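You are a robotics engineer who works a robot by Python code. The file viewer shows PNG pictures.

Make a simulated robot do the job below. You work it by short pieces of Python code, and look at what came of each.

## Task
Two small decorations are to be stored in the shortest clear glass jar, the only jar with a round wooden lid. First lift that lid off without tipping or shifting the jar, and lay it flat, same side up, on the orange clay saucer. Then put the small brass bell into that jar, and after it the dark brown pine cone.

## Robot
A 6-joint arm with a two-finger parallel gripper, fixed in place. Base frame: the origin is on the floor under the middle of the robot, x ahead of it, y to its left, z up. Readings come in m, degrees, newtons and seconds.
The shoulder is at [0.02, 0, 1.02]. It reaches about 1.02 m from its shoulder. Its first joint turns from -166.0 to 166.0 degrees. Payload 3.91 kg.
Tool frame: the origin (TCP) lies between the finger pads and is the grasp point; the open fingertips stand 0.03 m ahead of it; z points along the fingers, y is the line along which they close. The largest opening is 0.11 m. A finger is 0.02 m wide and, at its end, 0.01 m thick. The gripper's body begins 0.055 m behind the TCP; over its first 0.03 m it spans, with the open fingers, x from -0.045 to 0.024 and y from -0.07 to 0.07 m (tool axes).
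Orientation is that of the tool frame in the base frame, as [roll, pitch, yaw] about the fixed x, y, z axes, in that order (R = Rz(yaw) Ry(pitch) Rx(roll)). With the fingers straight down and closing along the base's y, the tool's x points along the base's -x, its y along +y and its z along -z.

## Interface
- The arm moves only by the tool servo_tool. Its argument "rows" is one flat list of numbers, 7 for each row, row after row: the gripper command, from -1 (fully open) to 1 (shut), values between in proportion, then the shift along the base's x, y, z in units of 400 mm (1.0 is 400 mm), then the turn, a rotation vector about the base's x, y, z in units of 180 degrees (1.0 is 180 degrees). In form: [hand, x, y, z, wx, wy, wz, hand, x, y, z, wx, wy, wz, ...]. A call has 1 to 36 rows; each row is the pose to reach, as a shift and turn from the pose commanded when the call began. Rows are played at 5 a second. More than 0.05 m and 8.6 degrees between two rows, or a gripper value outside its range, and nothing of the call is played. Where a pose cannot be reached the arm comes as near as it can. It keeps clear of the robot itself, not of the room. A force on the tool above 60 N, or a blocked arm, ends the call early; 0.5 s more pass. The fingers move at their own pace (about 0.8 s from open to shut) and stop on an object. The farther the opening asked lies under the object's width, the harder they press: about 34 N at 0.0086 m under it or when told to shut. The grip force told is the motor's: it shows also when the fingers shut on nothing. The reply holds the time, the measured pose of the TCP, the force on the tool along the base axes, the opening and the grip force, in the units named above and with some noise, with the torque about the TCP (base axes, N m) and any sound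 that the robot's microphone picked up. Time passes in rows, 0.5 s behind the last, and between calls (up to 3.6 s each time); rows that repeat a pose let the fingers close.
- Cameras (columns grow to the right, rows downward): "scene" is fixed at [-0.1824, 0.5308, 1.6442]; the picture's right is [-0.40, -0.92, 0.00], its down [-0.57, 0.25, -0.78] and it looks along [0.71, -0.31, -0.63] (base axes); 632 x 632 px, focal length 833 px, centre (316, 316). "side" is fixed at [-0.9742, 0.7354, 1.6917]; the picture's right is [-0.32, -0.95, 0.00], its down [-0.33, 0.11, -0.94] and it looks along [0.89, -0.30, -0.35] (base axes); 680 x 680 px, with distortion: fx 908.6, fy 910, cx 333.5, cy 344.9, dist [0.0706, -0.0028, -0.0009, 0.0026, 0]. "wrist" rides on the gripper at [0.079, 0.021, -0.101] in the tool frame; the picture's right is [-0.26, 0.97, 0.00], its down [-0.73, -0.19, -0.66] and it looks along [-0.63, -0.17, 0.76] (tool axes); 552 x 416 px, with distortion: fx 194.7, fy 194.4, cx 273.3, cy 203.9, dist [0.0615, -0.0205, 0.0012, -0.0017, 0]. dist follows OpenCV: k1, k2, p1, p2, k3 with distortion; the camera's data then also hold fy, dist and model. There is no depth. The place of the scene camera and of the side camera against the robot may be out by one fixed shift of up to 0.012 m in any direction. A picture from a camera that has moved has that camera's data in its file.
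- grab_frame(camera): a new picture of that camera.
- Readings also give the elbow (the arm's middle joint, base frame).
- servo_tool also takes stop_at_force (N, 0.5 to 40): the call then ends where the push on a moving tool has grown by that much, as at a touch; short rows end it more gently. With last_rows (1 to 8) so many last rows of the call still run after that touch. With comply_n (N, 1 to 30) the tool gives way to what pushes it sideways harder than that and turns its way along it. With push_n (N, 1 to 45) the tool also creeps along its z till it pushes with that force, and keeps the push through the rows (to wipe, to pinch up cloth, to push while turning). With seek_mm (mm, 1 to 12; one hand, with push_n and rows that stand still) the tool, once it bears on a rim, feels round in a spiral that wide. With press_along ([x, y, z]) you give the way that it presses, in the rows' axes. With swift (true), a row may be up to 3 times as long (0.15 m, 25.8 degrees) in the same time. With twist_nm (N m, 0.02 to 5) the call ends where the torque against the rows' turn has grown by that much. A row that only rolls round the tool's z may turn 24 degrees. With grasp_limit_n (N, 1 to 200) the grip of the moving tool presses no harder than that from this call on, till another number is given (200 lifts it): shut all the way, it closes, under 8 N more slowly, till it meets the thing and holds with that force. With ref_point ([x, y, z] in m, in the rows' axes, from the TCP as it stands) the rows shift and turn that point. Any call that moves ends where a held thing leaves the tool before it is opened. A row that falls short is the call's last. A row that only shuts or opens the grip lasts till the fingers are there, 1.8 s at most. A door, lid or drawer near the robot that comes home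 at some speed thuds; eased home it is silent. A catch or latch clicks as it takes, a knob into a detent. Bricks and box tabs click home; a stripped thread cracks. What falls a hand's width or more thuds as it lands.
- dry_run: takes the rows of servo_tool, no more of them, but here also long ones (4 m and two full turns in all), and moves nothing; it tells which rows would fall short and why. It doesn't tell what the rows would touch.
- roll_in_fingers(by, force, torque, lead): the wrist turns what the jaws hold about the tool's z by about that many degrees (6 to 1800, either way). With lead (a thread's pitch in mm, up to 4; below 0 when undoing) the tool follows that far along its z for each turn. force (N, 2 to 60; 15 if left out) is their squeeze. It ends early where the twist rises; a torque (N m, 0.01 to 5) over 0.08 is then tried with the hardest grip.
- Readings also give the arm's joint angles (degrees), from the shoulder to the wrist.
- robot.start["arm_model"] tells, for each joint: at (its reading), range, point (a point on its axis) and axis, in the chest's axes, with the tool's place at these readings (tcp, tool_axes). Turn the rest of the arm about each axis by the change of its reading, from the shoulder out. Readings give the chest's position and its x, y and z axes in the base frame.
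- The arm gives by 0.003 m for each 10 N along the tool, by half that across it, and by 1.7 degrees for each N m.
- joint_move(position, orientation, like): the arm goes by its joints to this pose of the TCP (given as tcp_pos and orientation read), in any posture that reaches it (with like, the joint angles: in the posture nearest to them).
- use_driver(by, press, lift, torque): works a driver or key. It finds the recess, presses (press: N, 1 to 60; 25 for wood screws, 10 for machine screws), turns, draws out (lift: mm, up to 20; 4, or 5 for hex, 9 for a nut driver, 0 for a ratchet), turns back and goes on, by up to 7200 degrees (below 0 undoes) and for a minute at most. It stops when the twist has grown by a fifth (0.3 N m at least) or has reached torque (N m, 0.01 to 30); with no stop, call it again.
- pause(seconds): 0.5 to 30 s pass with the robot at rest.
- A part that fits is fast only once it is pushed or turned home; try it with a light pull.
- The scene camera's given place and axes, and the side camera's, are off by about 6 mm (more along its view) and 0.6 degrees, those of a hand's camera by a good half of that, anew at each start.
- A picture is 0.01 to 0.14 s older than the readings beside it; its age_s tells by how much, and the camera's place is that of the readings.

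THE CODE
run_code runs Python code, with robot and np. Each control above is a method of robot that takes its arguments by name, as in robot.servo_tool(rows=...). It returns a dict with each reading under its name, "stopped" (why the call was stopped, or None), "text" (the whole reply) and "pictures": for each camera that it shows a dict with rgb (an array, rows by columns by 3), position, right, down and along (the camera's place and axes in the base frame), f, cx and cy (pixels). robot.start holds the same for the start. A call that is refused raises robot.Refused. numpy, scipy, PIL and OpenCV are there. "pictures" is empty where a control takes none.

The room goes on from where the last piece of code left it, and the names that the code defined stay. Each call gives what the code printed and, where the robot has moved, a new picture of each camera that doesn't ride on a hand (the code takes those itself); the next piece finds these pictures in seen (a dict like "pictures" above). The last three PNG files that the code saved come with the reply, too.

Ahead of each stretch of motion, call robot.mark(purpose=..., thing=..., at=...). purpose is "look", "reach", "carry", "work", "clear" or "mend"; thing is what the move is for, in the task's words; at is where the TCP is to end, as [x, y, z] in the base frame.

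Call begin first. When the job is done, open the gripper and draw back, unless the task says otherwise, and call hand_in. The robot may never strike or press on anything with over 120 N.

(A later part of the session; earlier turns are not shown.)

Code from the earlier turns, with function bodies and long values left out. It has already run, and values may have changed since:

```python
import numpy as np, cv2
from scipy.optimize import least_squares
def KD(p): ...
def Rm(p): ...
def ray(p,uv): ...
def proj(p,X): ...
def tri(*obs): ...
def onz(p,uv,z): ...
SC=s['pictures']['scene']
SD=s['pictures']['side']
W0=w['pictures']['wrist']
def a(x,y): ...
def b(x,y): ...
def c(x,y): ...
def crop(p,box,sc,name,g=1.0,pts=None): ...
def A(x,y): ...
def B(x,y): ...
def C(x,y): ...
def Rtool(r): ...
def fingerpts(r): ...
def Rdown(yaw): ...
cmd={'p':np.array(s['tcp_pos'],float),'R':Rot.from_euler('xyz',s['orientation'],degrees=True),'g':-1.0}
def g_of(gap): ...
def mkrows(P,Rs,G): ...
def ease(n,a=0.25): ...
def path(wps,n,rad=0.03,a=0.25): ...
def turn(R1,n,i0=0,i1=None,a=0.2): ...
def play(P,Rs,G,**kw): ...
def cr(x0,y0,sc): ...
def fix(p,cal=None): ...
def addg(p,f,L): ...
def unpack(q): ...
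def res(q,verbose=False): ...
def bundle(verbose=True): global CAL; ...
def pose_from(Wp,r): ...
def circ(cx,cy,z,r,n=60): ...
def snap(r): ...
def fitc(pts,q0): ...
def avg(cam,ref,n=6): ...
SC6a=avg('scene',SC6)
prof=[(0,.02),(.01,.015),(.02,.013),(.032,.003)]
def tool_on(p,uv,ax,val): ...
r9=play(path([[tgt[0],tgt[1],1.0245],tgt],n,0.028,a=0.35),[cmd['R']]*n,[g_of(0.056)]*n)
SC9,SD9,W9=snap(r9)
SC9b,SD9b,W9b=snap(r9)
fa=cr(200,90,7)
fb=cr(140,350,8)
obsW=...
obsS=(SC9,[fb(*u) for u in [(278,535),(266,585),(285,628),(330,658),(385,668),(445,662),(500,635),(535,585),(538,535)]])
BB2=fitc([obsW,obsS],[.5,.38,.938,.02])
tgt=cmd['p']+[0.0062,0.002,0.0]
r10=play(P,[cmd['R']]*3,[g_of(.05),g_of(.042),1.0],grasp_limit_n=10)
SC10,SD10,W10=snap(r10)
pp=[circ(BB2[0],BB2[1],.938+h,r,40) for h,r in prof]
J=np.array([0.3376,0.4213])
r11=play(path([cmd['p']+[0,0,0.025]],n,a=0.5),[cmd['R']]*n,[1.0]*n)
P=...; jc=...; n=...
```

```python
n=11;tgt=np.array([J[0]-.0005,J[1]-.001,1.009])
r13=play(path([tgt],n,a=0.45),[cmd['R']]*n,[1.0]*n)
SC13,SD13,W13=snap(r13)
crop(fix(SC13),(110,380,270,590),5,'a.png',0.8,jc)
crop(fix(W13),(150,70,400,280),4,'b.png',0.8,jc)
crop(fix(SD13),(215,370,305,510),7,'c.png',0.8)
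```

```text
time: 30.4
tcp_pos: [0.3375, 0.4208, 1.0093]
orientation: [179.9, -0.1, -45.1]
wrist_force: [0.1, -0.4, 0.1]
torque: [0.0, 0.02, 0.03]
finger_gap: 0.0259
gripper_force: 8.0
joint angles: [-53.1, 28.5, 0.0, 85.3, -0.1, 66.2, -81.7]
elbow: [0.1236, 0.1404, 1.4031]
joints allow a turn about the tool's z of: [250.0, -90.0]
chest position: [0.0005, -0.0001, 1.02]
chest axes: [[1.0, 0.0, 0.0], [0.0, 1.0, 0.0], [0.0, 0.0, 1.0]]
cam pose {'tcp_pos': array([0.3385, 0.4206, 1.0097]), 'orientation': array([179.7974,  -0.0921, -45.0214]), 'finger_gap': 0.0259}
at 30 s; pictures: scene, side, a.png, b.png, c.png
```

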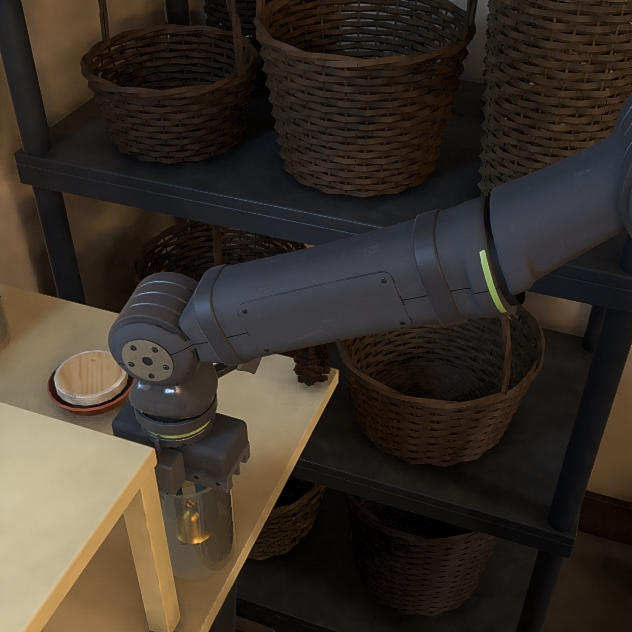

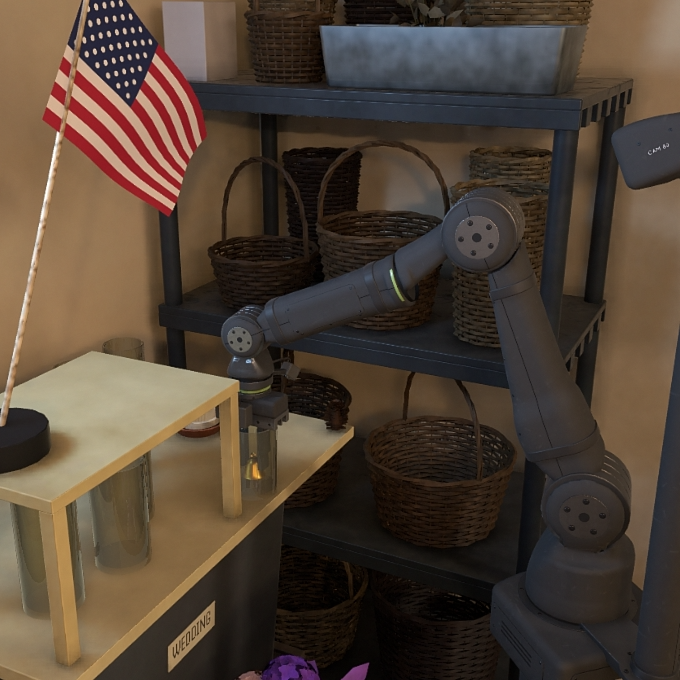

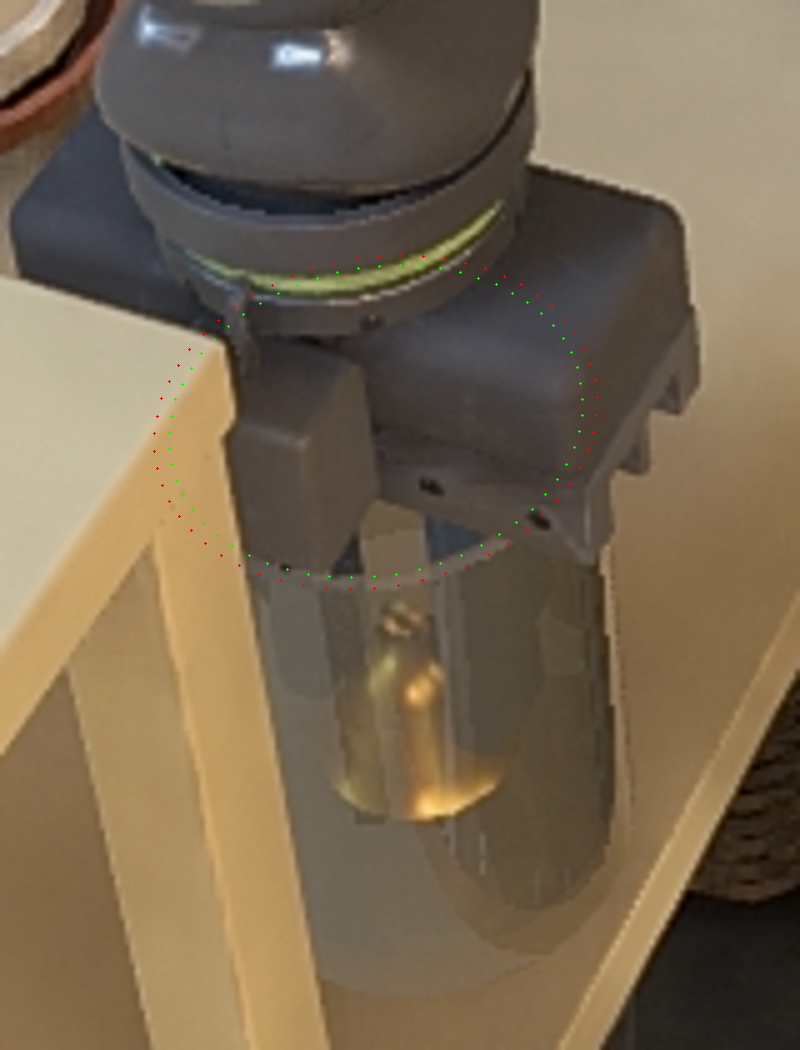

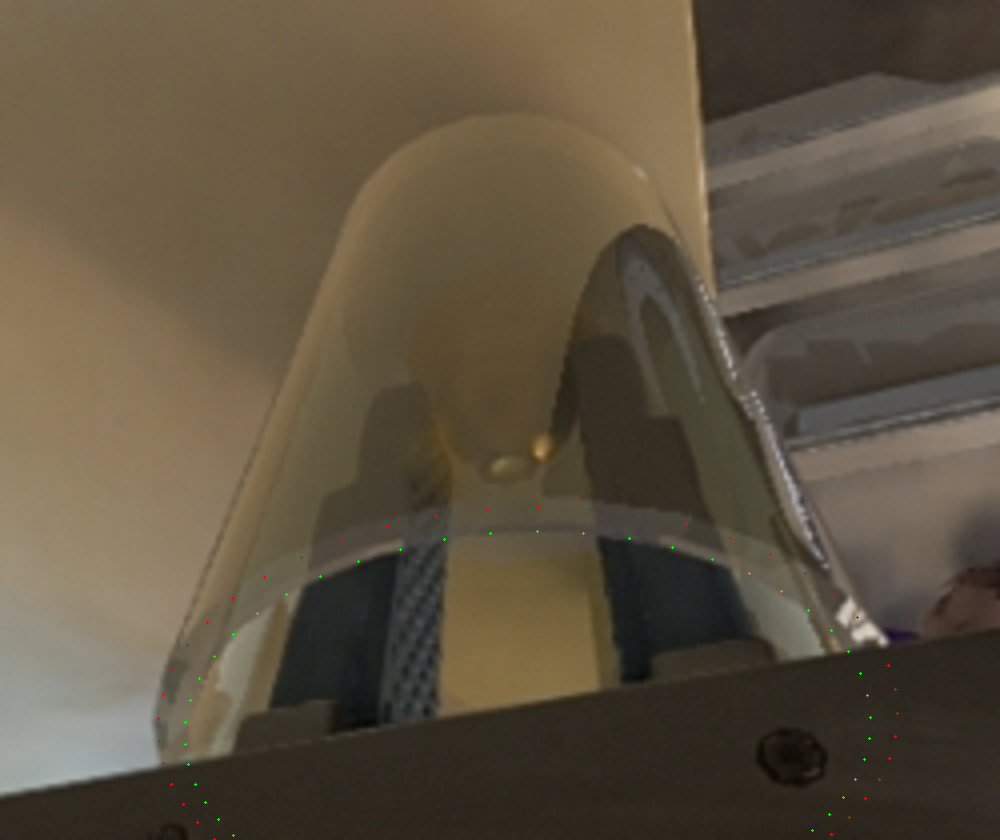

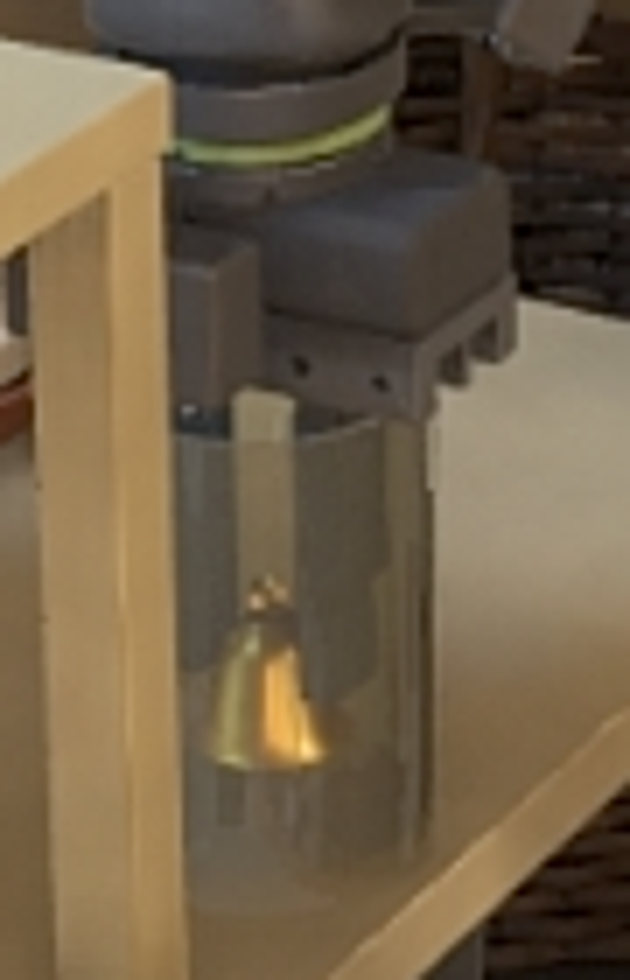

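```python
print('top',tri((fix(SC),cr(280,325,12)(385,195)),(fix(SD),b(880,153))))
print('mid',tri((fix(SC),cr(280,325,12)(388,470)),(fix(SD),b(885,235)),(fix(W0),C(133,712))))
SD13a=avg('side',SD13,10)
K=np.array([0.512,0.218])
cp=[(0.003,.014),(.01,.02),(.02,.0225),(.03,.022),(.04,.019),(.05,.014),(.06,.006)]
pp=[circ(*K,.938+h,r,40) for h,r in cp]
crop(fix(SC6a),(280,325,345,400),12,'a.png',0.5,pp)
crop(fix(SD13a),(315,390,360,440),18,'b.png',0.45,pp)
crop(fix(W0),(320,120,370,165),18,'c.png',0.5,pp)
```

```text
top (array([0.512 , 0.2178, 0.9976]), [array([-0.2,  0. ]), array([0., 0.])])
mid (array([0.5081, 0.2182, 0.9653]), [array([ 0.6, -0.4]), array([-0.6,  0.1]), array([-0.1, -0.1])])
at 30 s; pictures: a.png, b.png, c.png
```

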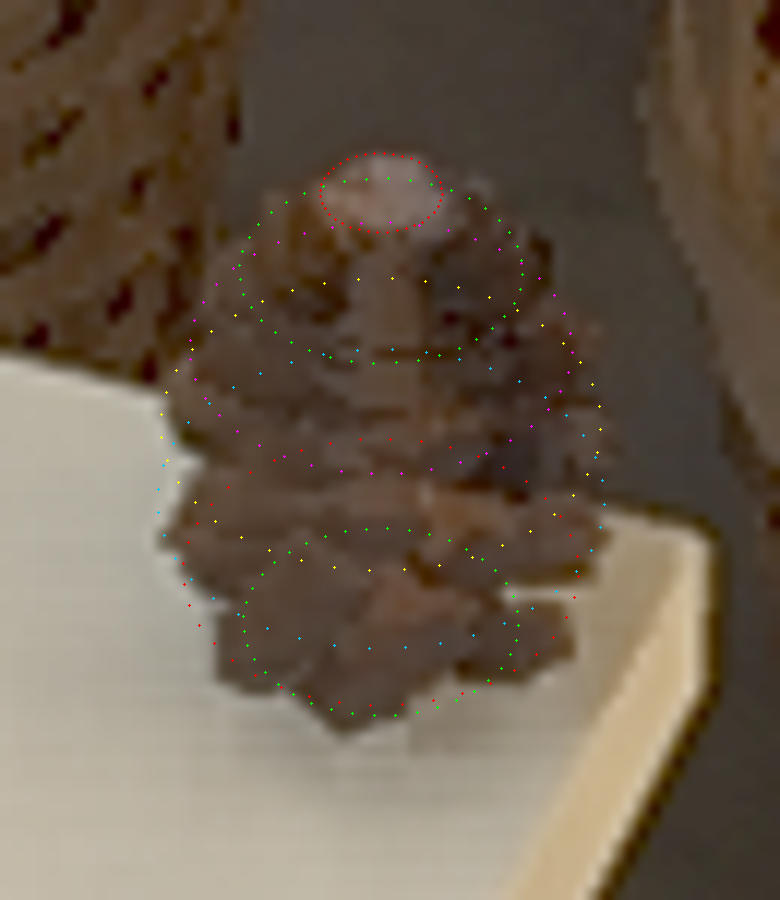

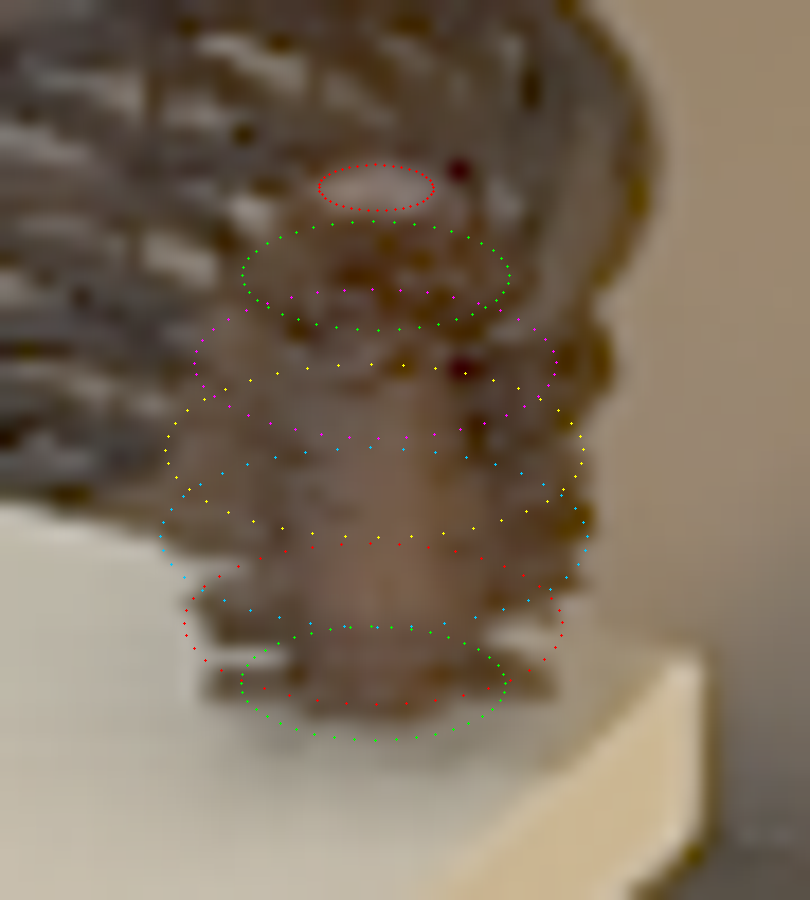

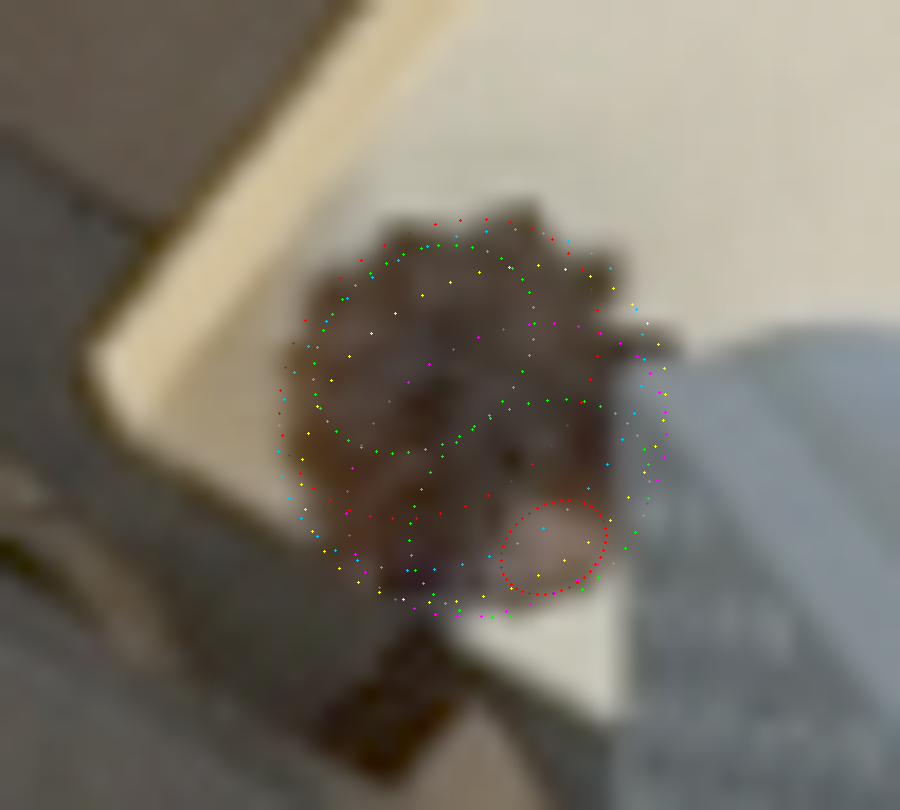

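```python
def uv_(P):P=np.array(P);return np.round([(P[0]+P[1])*.7071,(P[1]-P[0])*.7071,P[2]],3)
X1=tri((fix(SD),(555,374)),(fix(W0),c(304,279)));print(X1,uv_(X1[0]))
X2=tri((fix(SC),(17,153)),(fix(SD),(159,306)));print(X2,uv_(X2[0]))
zs=X1[0][2]
print([uv_(onz(fix(SC),u,zs)) for u in [(17,153),(631,281),(350,197),(535,229)]])
print([uv_(onz(fix(W0),u,zs)) for u in [c(304,279),c(715,460)]])
crop(SC,(0,0,632,340),2,'a.png',0.55)
```

```text
(array([ 0.3664, -0.1463,  1.0557]), [array([-5.5,  2.7]), array([-7.3,  0.7])]) [ 0.156 -0.363  1.056]
(array([1.0265, 0.4664, 1.0511]), [array([-0.6, -0.2]), array([0.3, 0.2])]) [ 1.056 -0.396  1.051]
[array([ 1.048, -0.389,  1.056]), array([ 0.18 , -0.379,  1.056]), array([ 0.55 , -0.444,  1.056]), array([ 0.303, -0.453,  1.056])]
[array([ 0.166, -0.355,  1.056]), array([ 0.656, -0.349,  1.056])]
at 30 s; pictures: a.png
```

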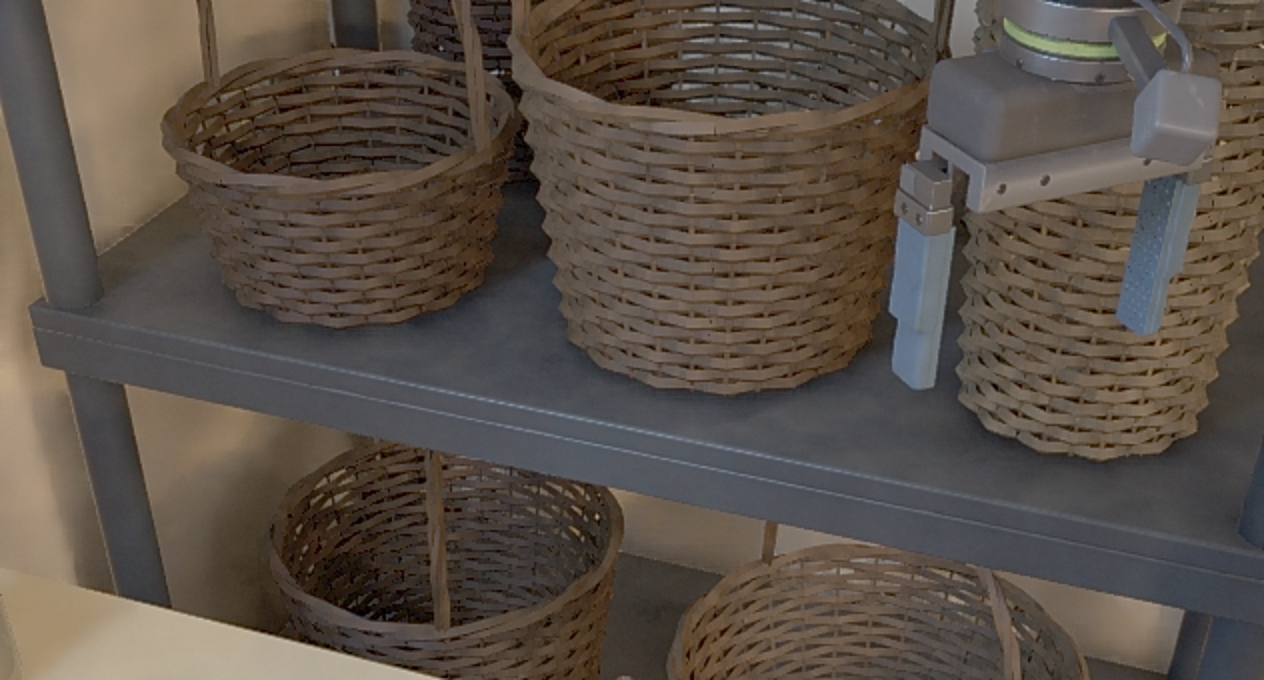

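```python
robot.mark(purpose='clear',thing='small brass bell',at=[float(x) for x in cmd['p']])
r14=play([cmd['p']],[cmd['R']],[g_of(0.031)])
SC14,SD14,W14=snap(r14)
crop(fix(SD14),(215,370,305,510),5,'c.png',0.8)
if np.linalg.norm(r14['wrist_force'])<2 and r14['finger_gap']>0.029:
    n=17;p0=cmd['p'].copy();tgt=[0.511,0.217,1.046]
    robot.mark(purpose='reach',thing='dark brown pine cone',at=[0.512,0.218,1.0])
    P=path([[p0[0],p0[1],1.135],[tgt[0],tgt[1],1.09],tgt],n,[0.035,0.04],a=0.35)
    i0=int(np.argmax(P[:,2]>1.11))+1
    Gs=[g_of(x) for x in np.interp(np.arange(n),[i0,i0+4],[0.031,0.072])]
    r15=play(P,[cmd['R']]*n,Gs)
    SC15,SD15,W15=snap(r15)
    crop(fix(SC15),(130,280,380,590),3.5,'a.png',0.7,jc)
    crop(fix(W15),(200,90,350,230),7,'b.png',0.5,pp)
```

```text
time: 31.0
tcp_pos: [0.3375, 0.4208, 1.0094]
orientation: [179.9, -0.1, -45.1]
wrist_force: [-0.1, -0.2, 0.4]
mean force: [0.05, -0.01, 0.14]
torque: [0.0, 0.0, -0.02]
finger_gap: 0.0309
gripper_force: 0.0
joint angles: [-53.1, 28.5, 0.0, 85.3, -0.1, 66.2, -81.7]
elbow: [0.1236, 0.1404, 1.4031]
joints allow a turn about the tool's z of: [250.0, -90.0]
chest position: [0.0005, -0.0001, 1.02]
chest axes: [[1.0, 0.0, 0.0], [0.0, 1.0, 0.0], [0.0, 0.0, 1.0]]
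cam pose {'tcp_pos': array([0.3385, 0.4206, 1.0097]), 'orientation': array([179.8059,  -0.0928, -45.0171]), 'finger_gap': 0.0309}
time: 35.0
tcp_pos: [0.5118, 0.2171, 1.0463]
orientation: [-179.9, 0.0, -45.1]
wrist_force: [-0.2, 0.3, -1.0]
torque: [0.0, -0.01, -0.01]
finger_gap: 0.0721
gripper_force: 0.1
joint angles: [-23.9, 27.4, 0.0, 81.1, 0.0, 71.3, -110.9]
elbow: [0.1753, 0.0664, 1.4051]
joints allow a turn about the tool's z of: [280.0, -60.0]
chest position: [0.0005, -0.0001, 1.02]
chest axes: [[1.0, 0.0, 0.0], [0.0, 1.0, 0.0], [0.0, 0.0, 1.0]]
cam pose {'tcp_pos': array([0.5127, 0.2184, 1.0469]), 'orientation': array([-179.9212,   -0.0244,  -45.156 ]), 'finger_gap': 0.0721}
at 35 s; pictures: scene, side, c.png, a.png, b.png
```

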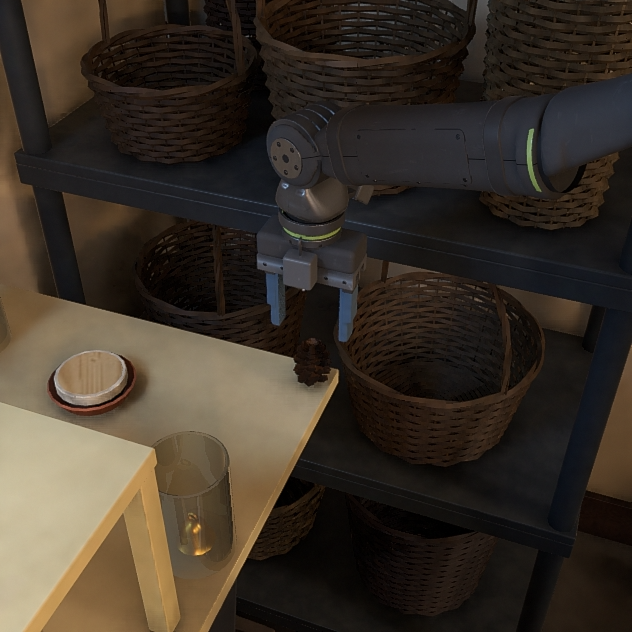

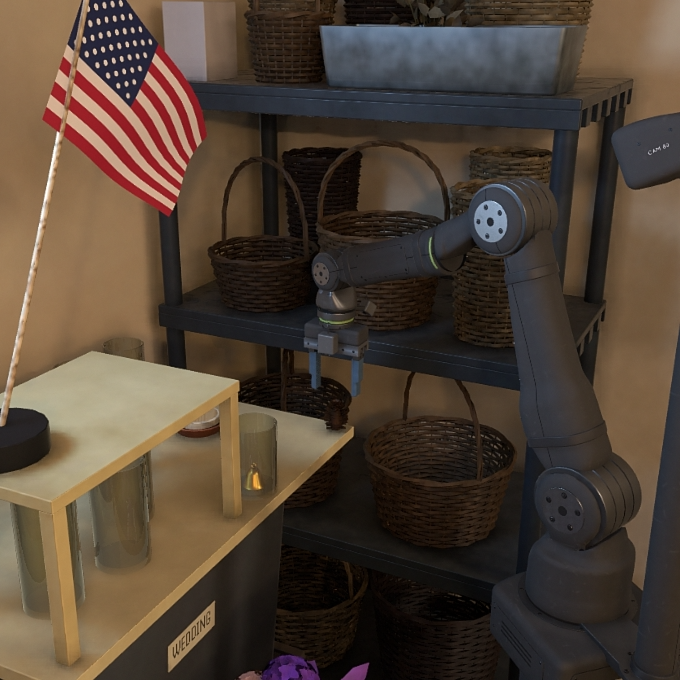

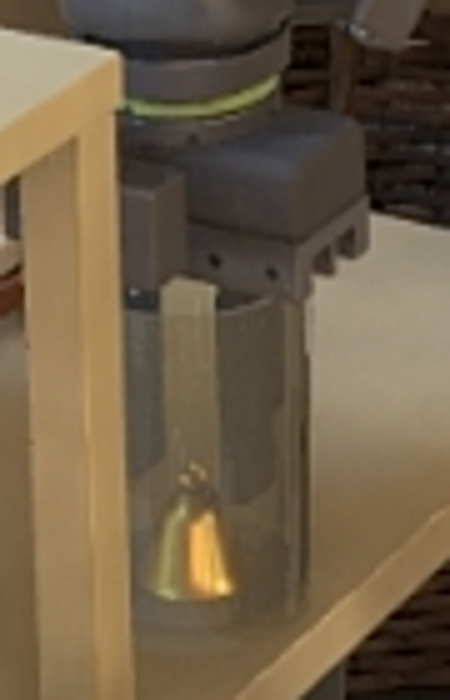

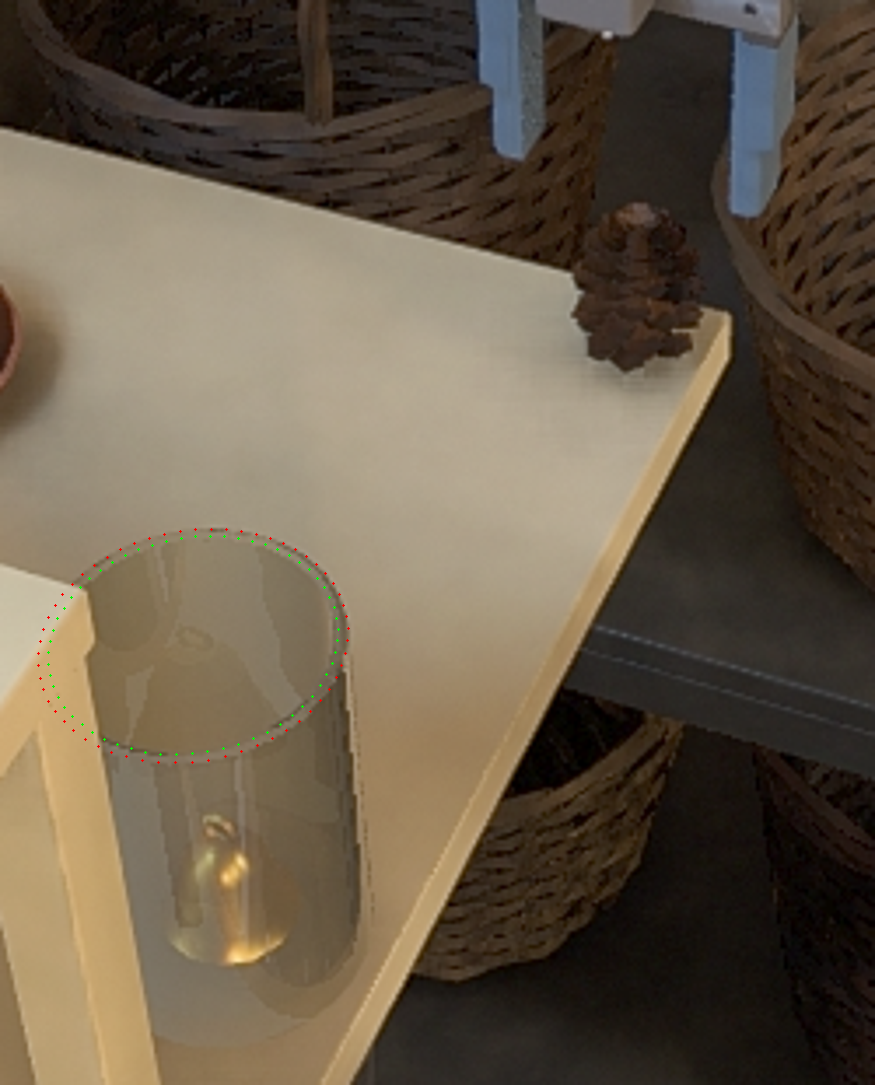

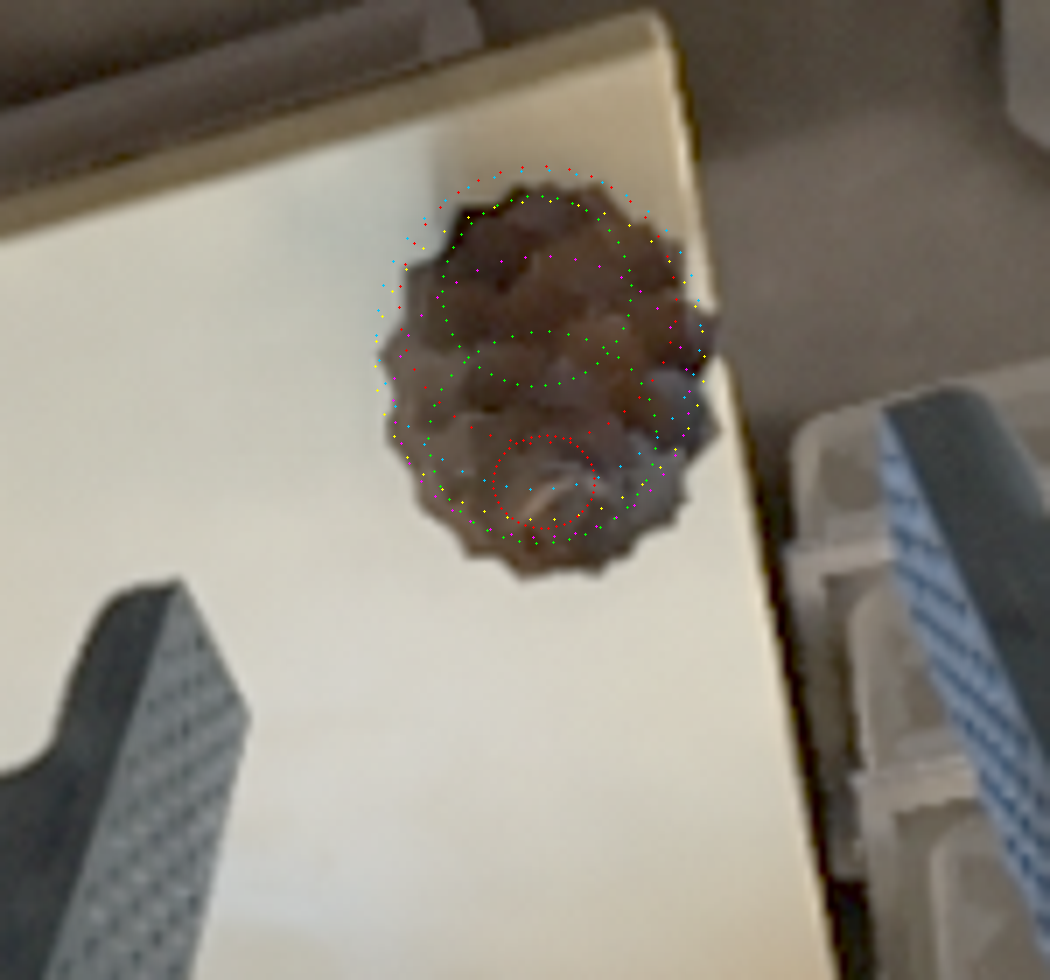

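```python
n=5;tgt=[0.5088,0.2177,1.003]
robot.mark(purpose='reach',thing='dark brown pine cone',at=tgt)
r16=play(path([tgt],n,a=0.4),[cmd['R']]*n,[g_of(0.064)]*n)
SC16,SD16,W16=snap(r16)
t=W16['r']['tcp_pos']
pp=[circ(t[0],t[1],.938+h,r,40) for h,r in cp]
crop(fix(SC16),(255,300,375,410),8,'a.png',0.5,pp)
crop(fix(W16),(200,90,350,230),7,'b.png',0.5,pp)
crop(fix(SD16),(300,370,375,445),12,'c.png',0.5)
```

```text
time: 36.5
tcp_pos: [0.5091, 0.2194, 1.0031]
orientation: [-180.0, 0.0, -45.1]
wrist_force: [-0.3, -0.3, -0.3]
torque: [0.01, 0.01, 0.01]
finger_gap: 0.0631
gripper_force: 0.1
joint angles: [-24.1, 29.8, 0.0, 84.3, -0.1, 65.8, -110.7]
elbow: [0.1911, 0.0743, 1.3976]
joints allow a turn about the tool's z of: [280.0, -60.0]
chest position: [0.0005, -0.0001, 1.02]
chest axes: [[1.0, 0.0, 0.0], [0.0, 1.0, 0.0], [0.0, 0.0, 1.0]]
cam pose {'tcp_pos': array([0.5086, 0.2182, 1.0041]), 'orientation': array([-179.8984,   -0.0346,  -44.9932]), 'finger_gap': 0.0631}
at 37 s; pictures: scene, side, a.png, b.png, c.png
```

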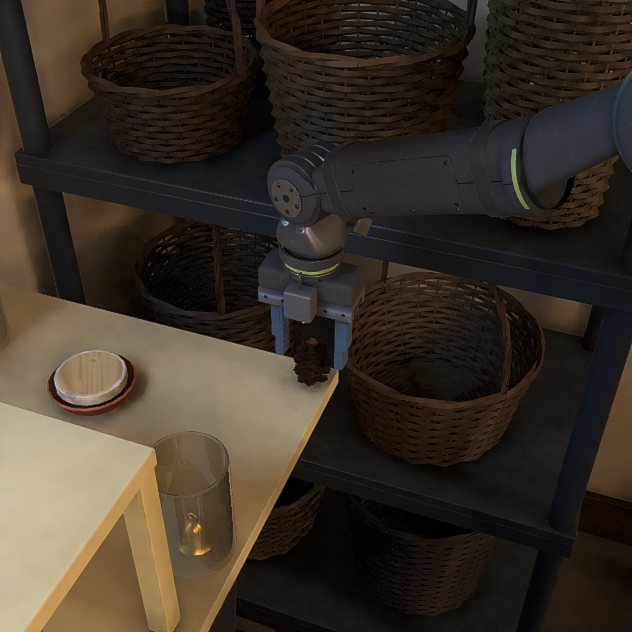

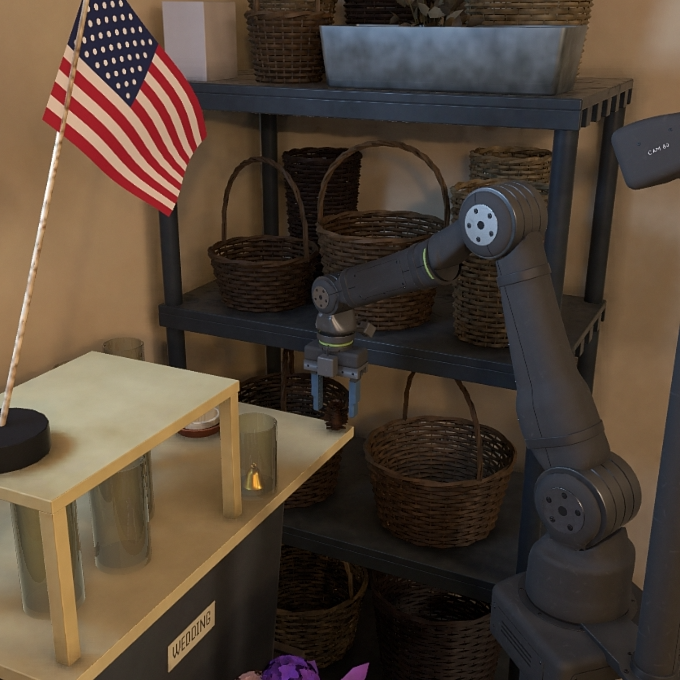

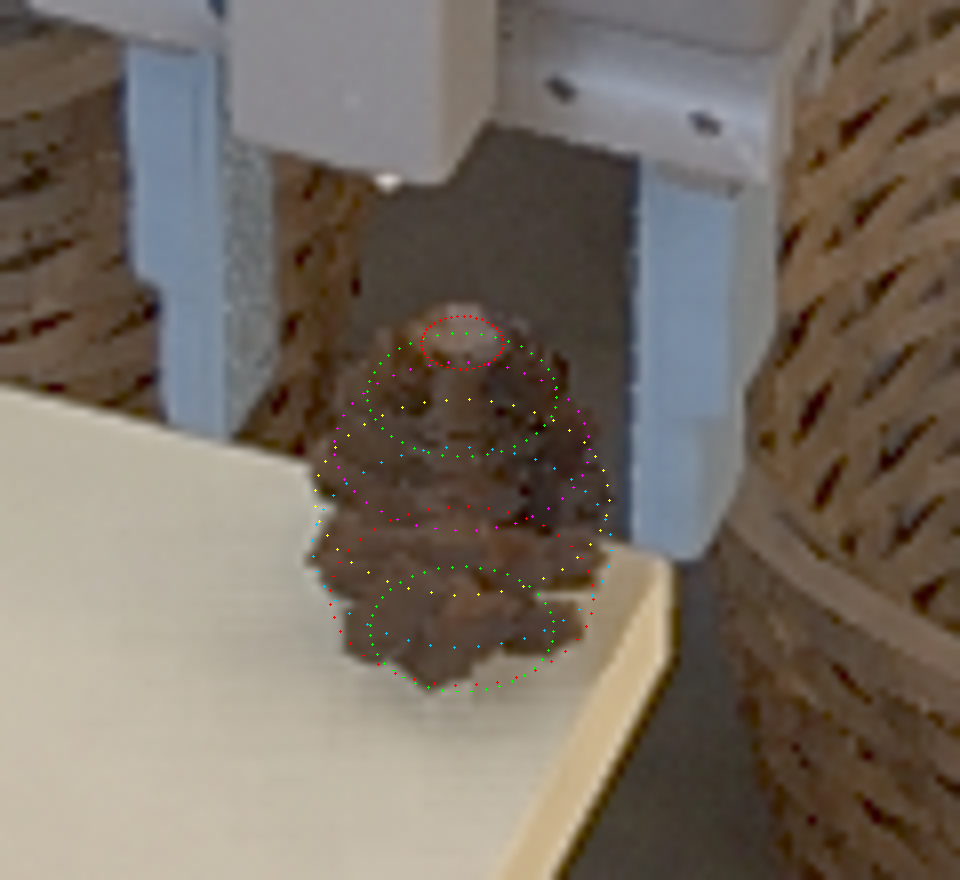

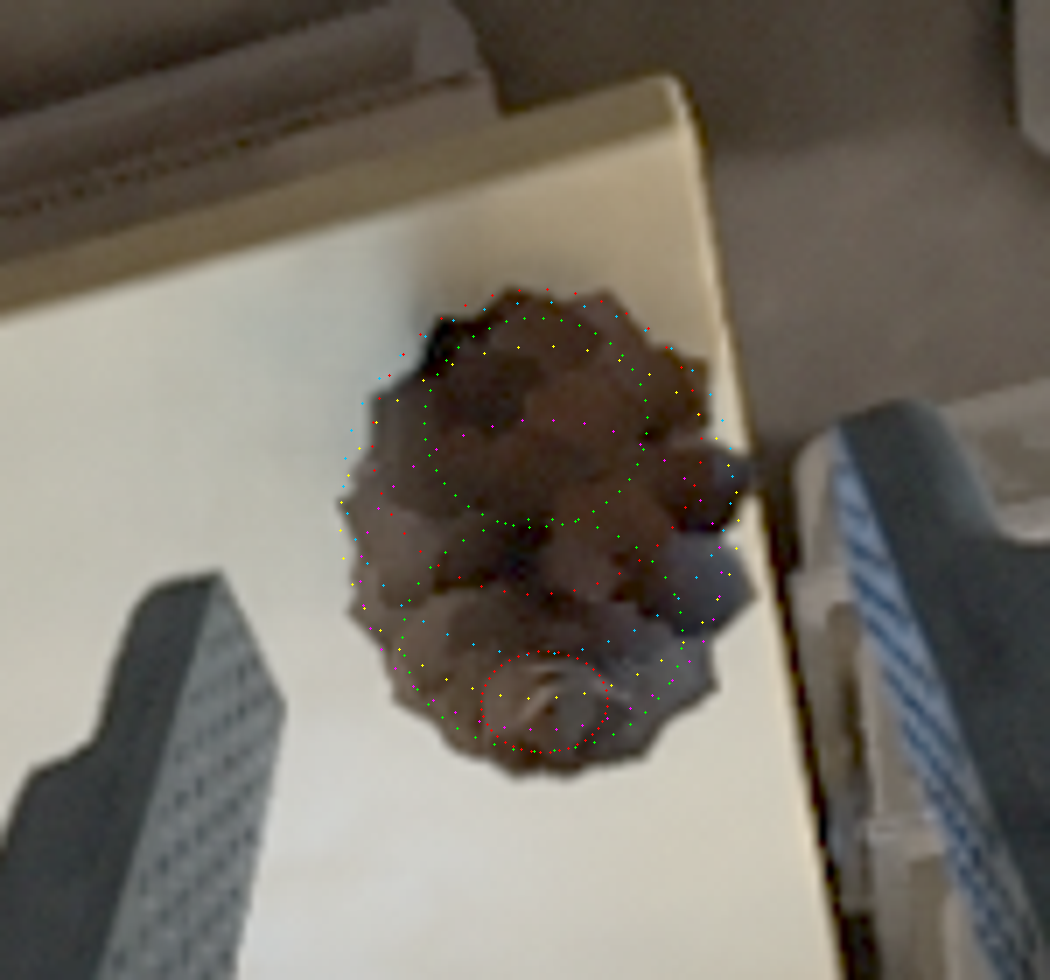

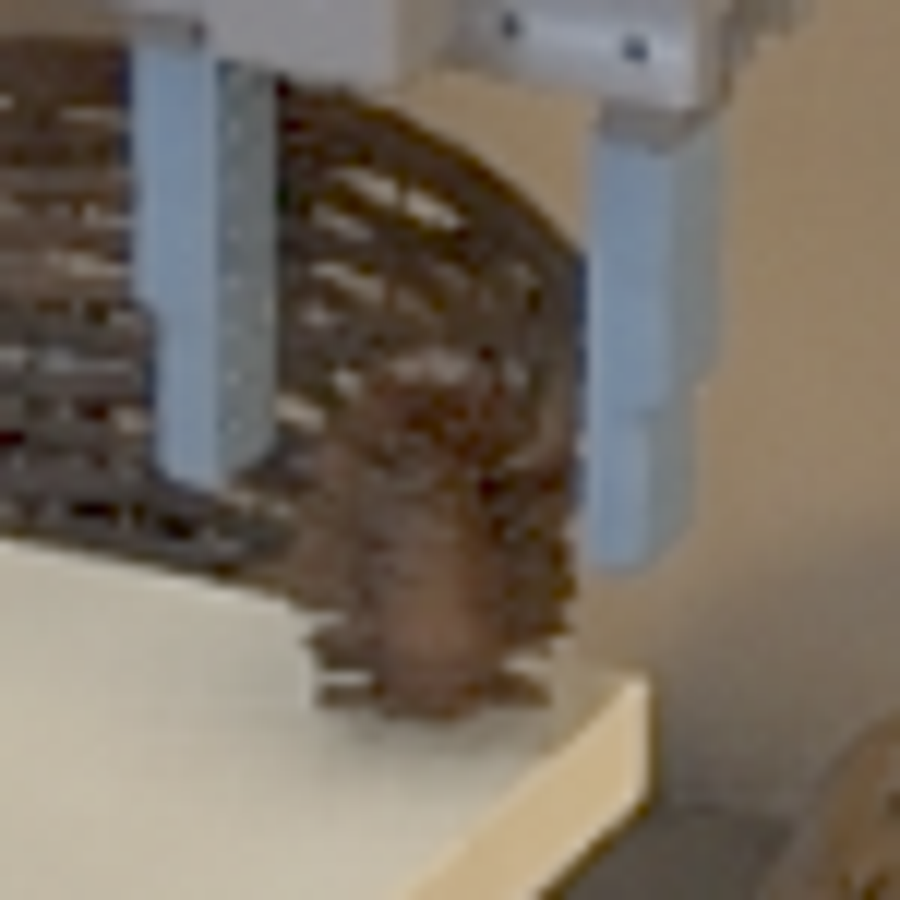

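```python
r17=play([cmd['p']],[cmd['R']],[1.0],grasp_limit_n=10)
SC17,SD17,W17=snap(r17)
crop(fix(SC17),(255,300,375,410),8,'a.png',0.5)
crop(fix(W17),(200,90,350,230),7,'b.png',0.5)
crop(fix(SD17),(300,370,375,445),12,'c.png',0.5)
```

```text
time: 39.1
tcp_pos: [0.5108, 0.2186, 1.0039]
orientation: [-179.9, 0.0, -45.1]
wrist_force: [-1.0, 0.6, 2.8]
mean force: [-0.17, 0.25, 0.53]
torque: [0.02, 0.0, -0.02]
finger_gap: 0.0305
gripper_force: 7.3
joint angles: [-24.1, 29.8, 0.0, 84.2, 0.0, 65.8, -110.7]
elbow: [0.1885, 0.076, 1.4004]
joints allow a turn about the tool's z of: [280.0, -60.0]
chest position: [0.0004, -0.0001, 1.02]
chest axes: [[1.0, 0.0, 0.0001], [0.0, 1.0, 0.0], [-0.0001, 0.0, 1.0]]
cam pose {'tcp_pos': array([0.5103, 0.2192, 1.0043]), 'orientation': array([-179.8892,   -0.0649,  -45.1682]), 'finger_gap': 0.0305}
at 39 s; pictures: scene, side, a.png, b.png, c.png
```

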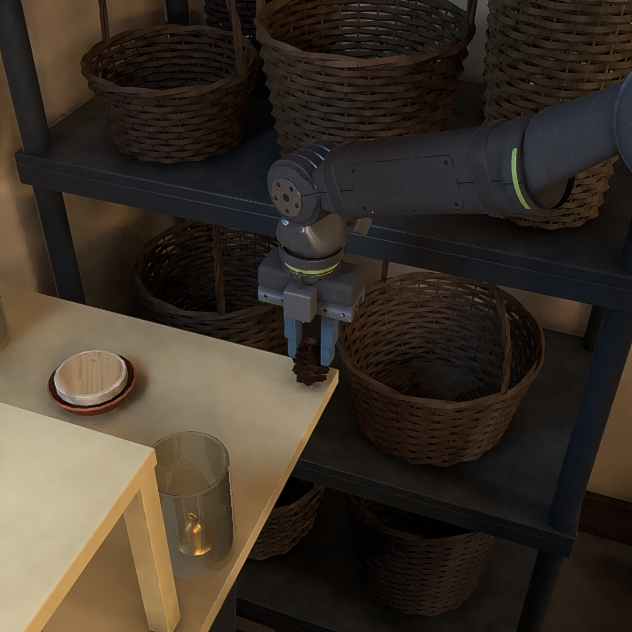

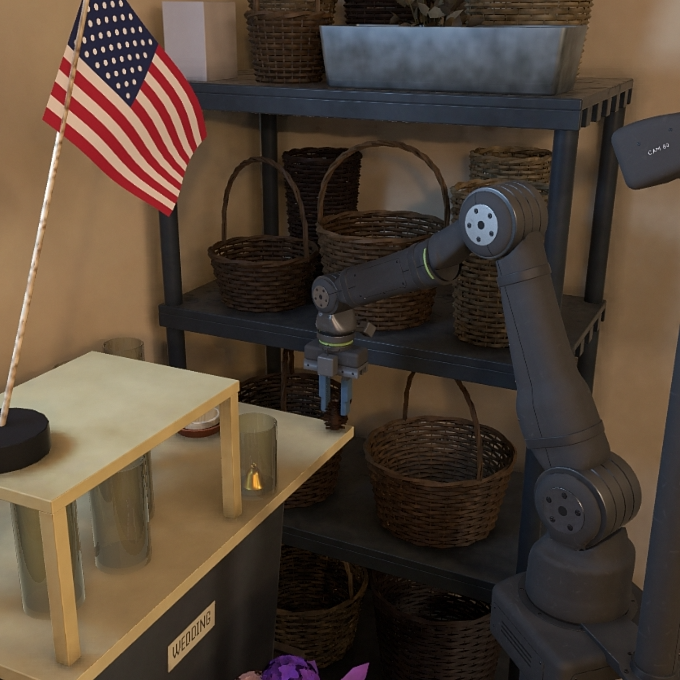

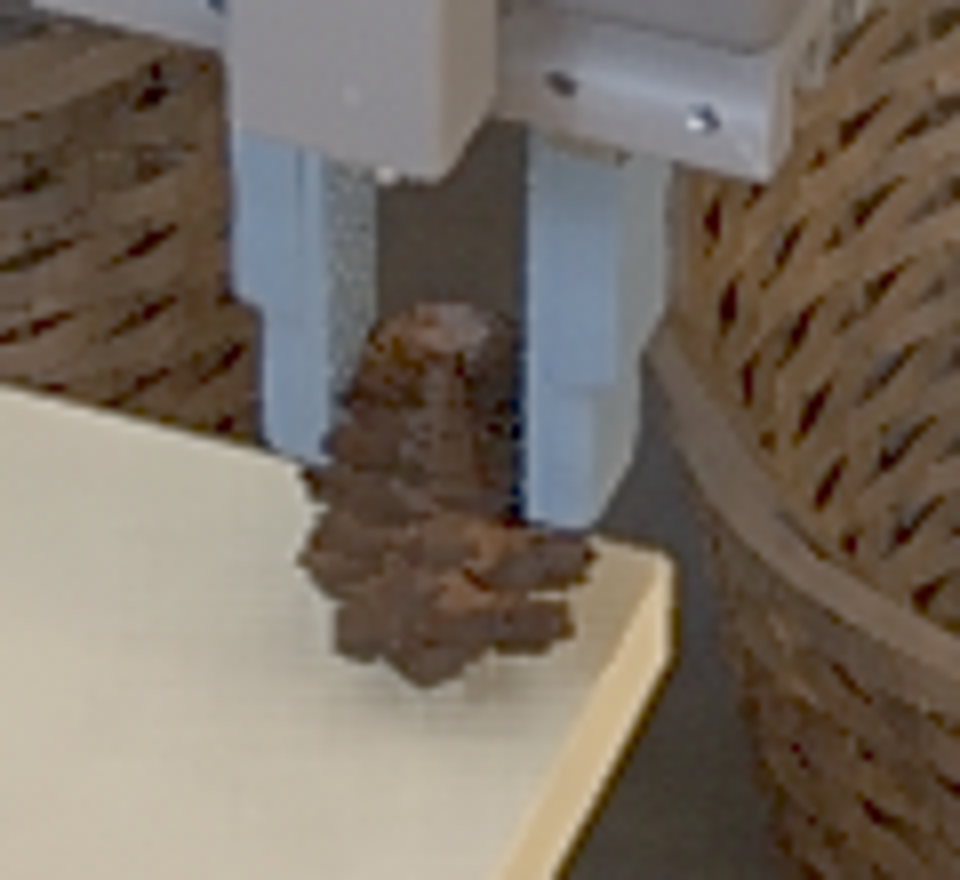

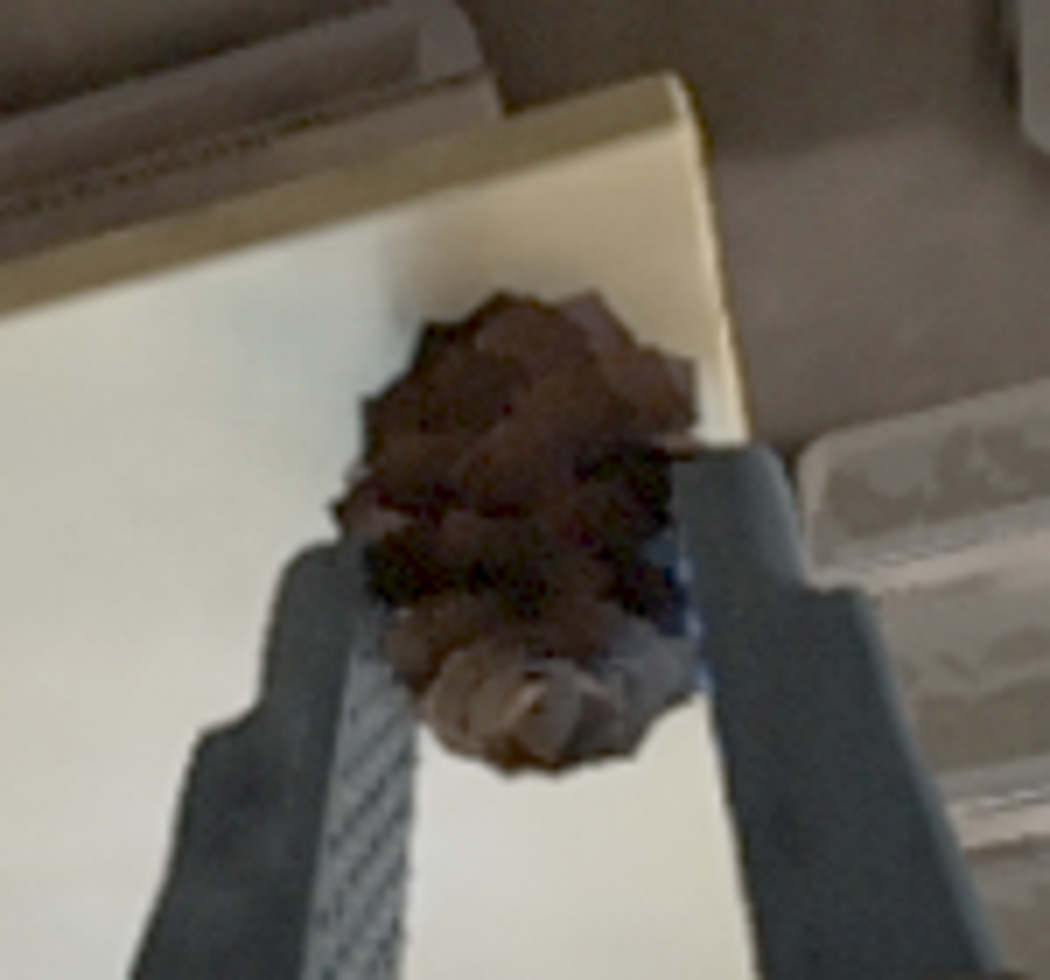

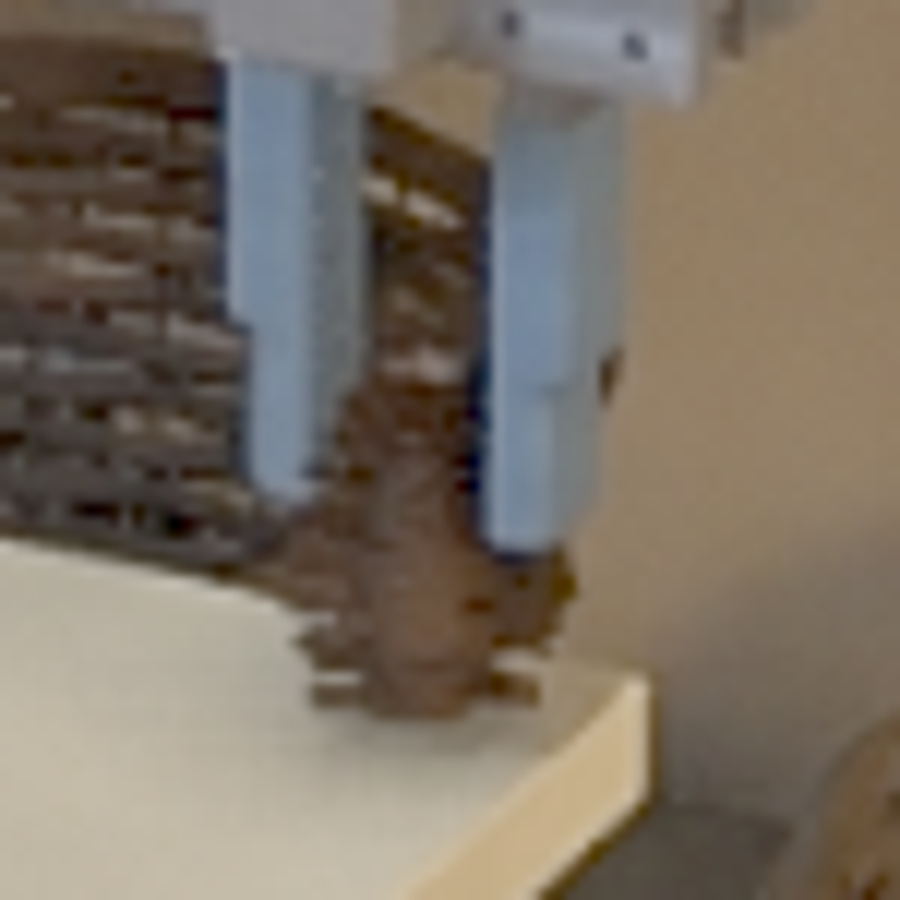

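```python
robot.mark(purpose='carry',thing='dark brown pine cone',at=[0.3376,0.4213,1.055])
n=3
r18=play(path([cmd['p']+[0,0,0.008]],n,a=0.5),[cmd['R']]*n,[1.0]*n)
SC18,SD18,W18=snap(r18)
crop(fix(SC18),(255,300,375,410),8,'a.png',0.5)
crop(fix(W18),(200,90,350,230),7,'b.png',0.5)
crop(fix(SD18),(300,370,375,445),12,'c.png',0.5)
```

```text
time: 40.7
tcp_pos: [0.5099, 0.2194, 1.014]
orientation: [-179.9, 0.0, -45.1]
wrist_force: [0.2, -0.3, 3.2]
torque: [-0.01, 0.0, -0.02]
finger_gap: 0.0228
gripper_force: 6.2
joint angles: [-24.1, 29.2, 0.0, 83.6, -0.1, 67.0, -110.7]
elbow: [0.1818, 0.0715, 1.4015]
joints allow a turn about the tool's z of: [280.0, -60.0]
chest position: [0.0004, -0.0001, 1.02]
chest axes: [[1.0, 0.0, 0.0001], [0.0, 1.0, 0.0], [-0.0001, 0.0, 1.0]]
stopped in row 3: the held thing left the tool; the commanded pose is now the measured one
cam pose {'tcp_pos': array([0.5098, 0.2183, 1.0139]), 'orientation': array([-179.8519,   -0.1388,  -45.046 ]), 'finger_gap': 0.0228}
at 41 s; pictures: scene, side, a.png, b.png, c.png
```

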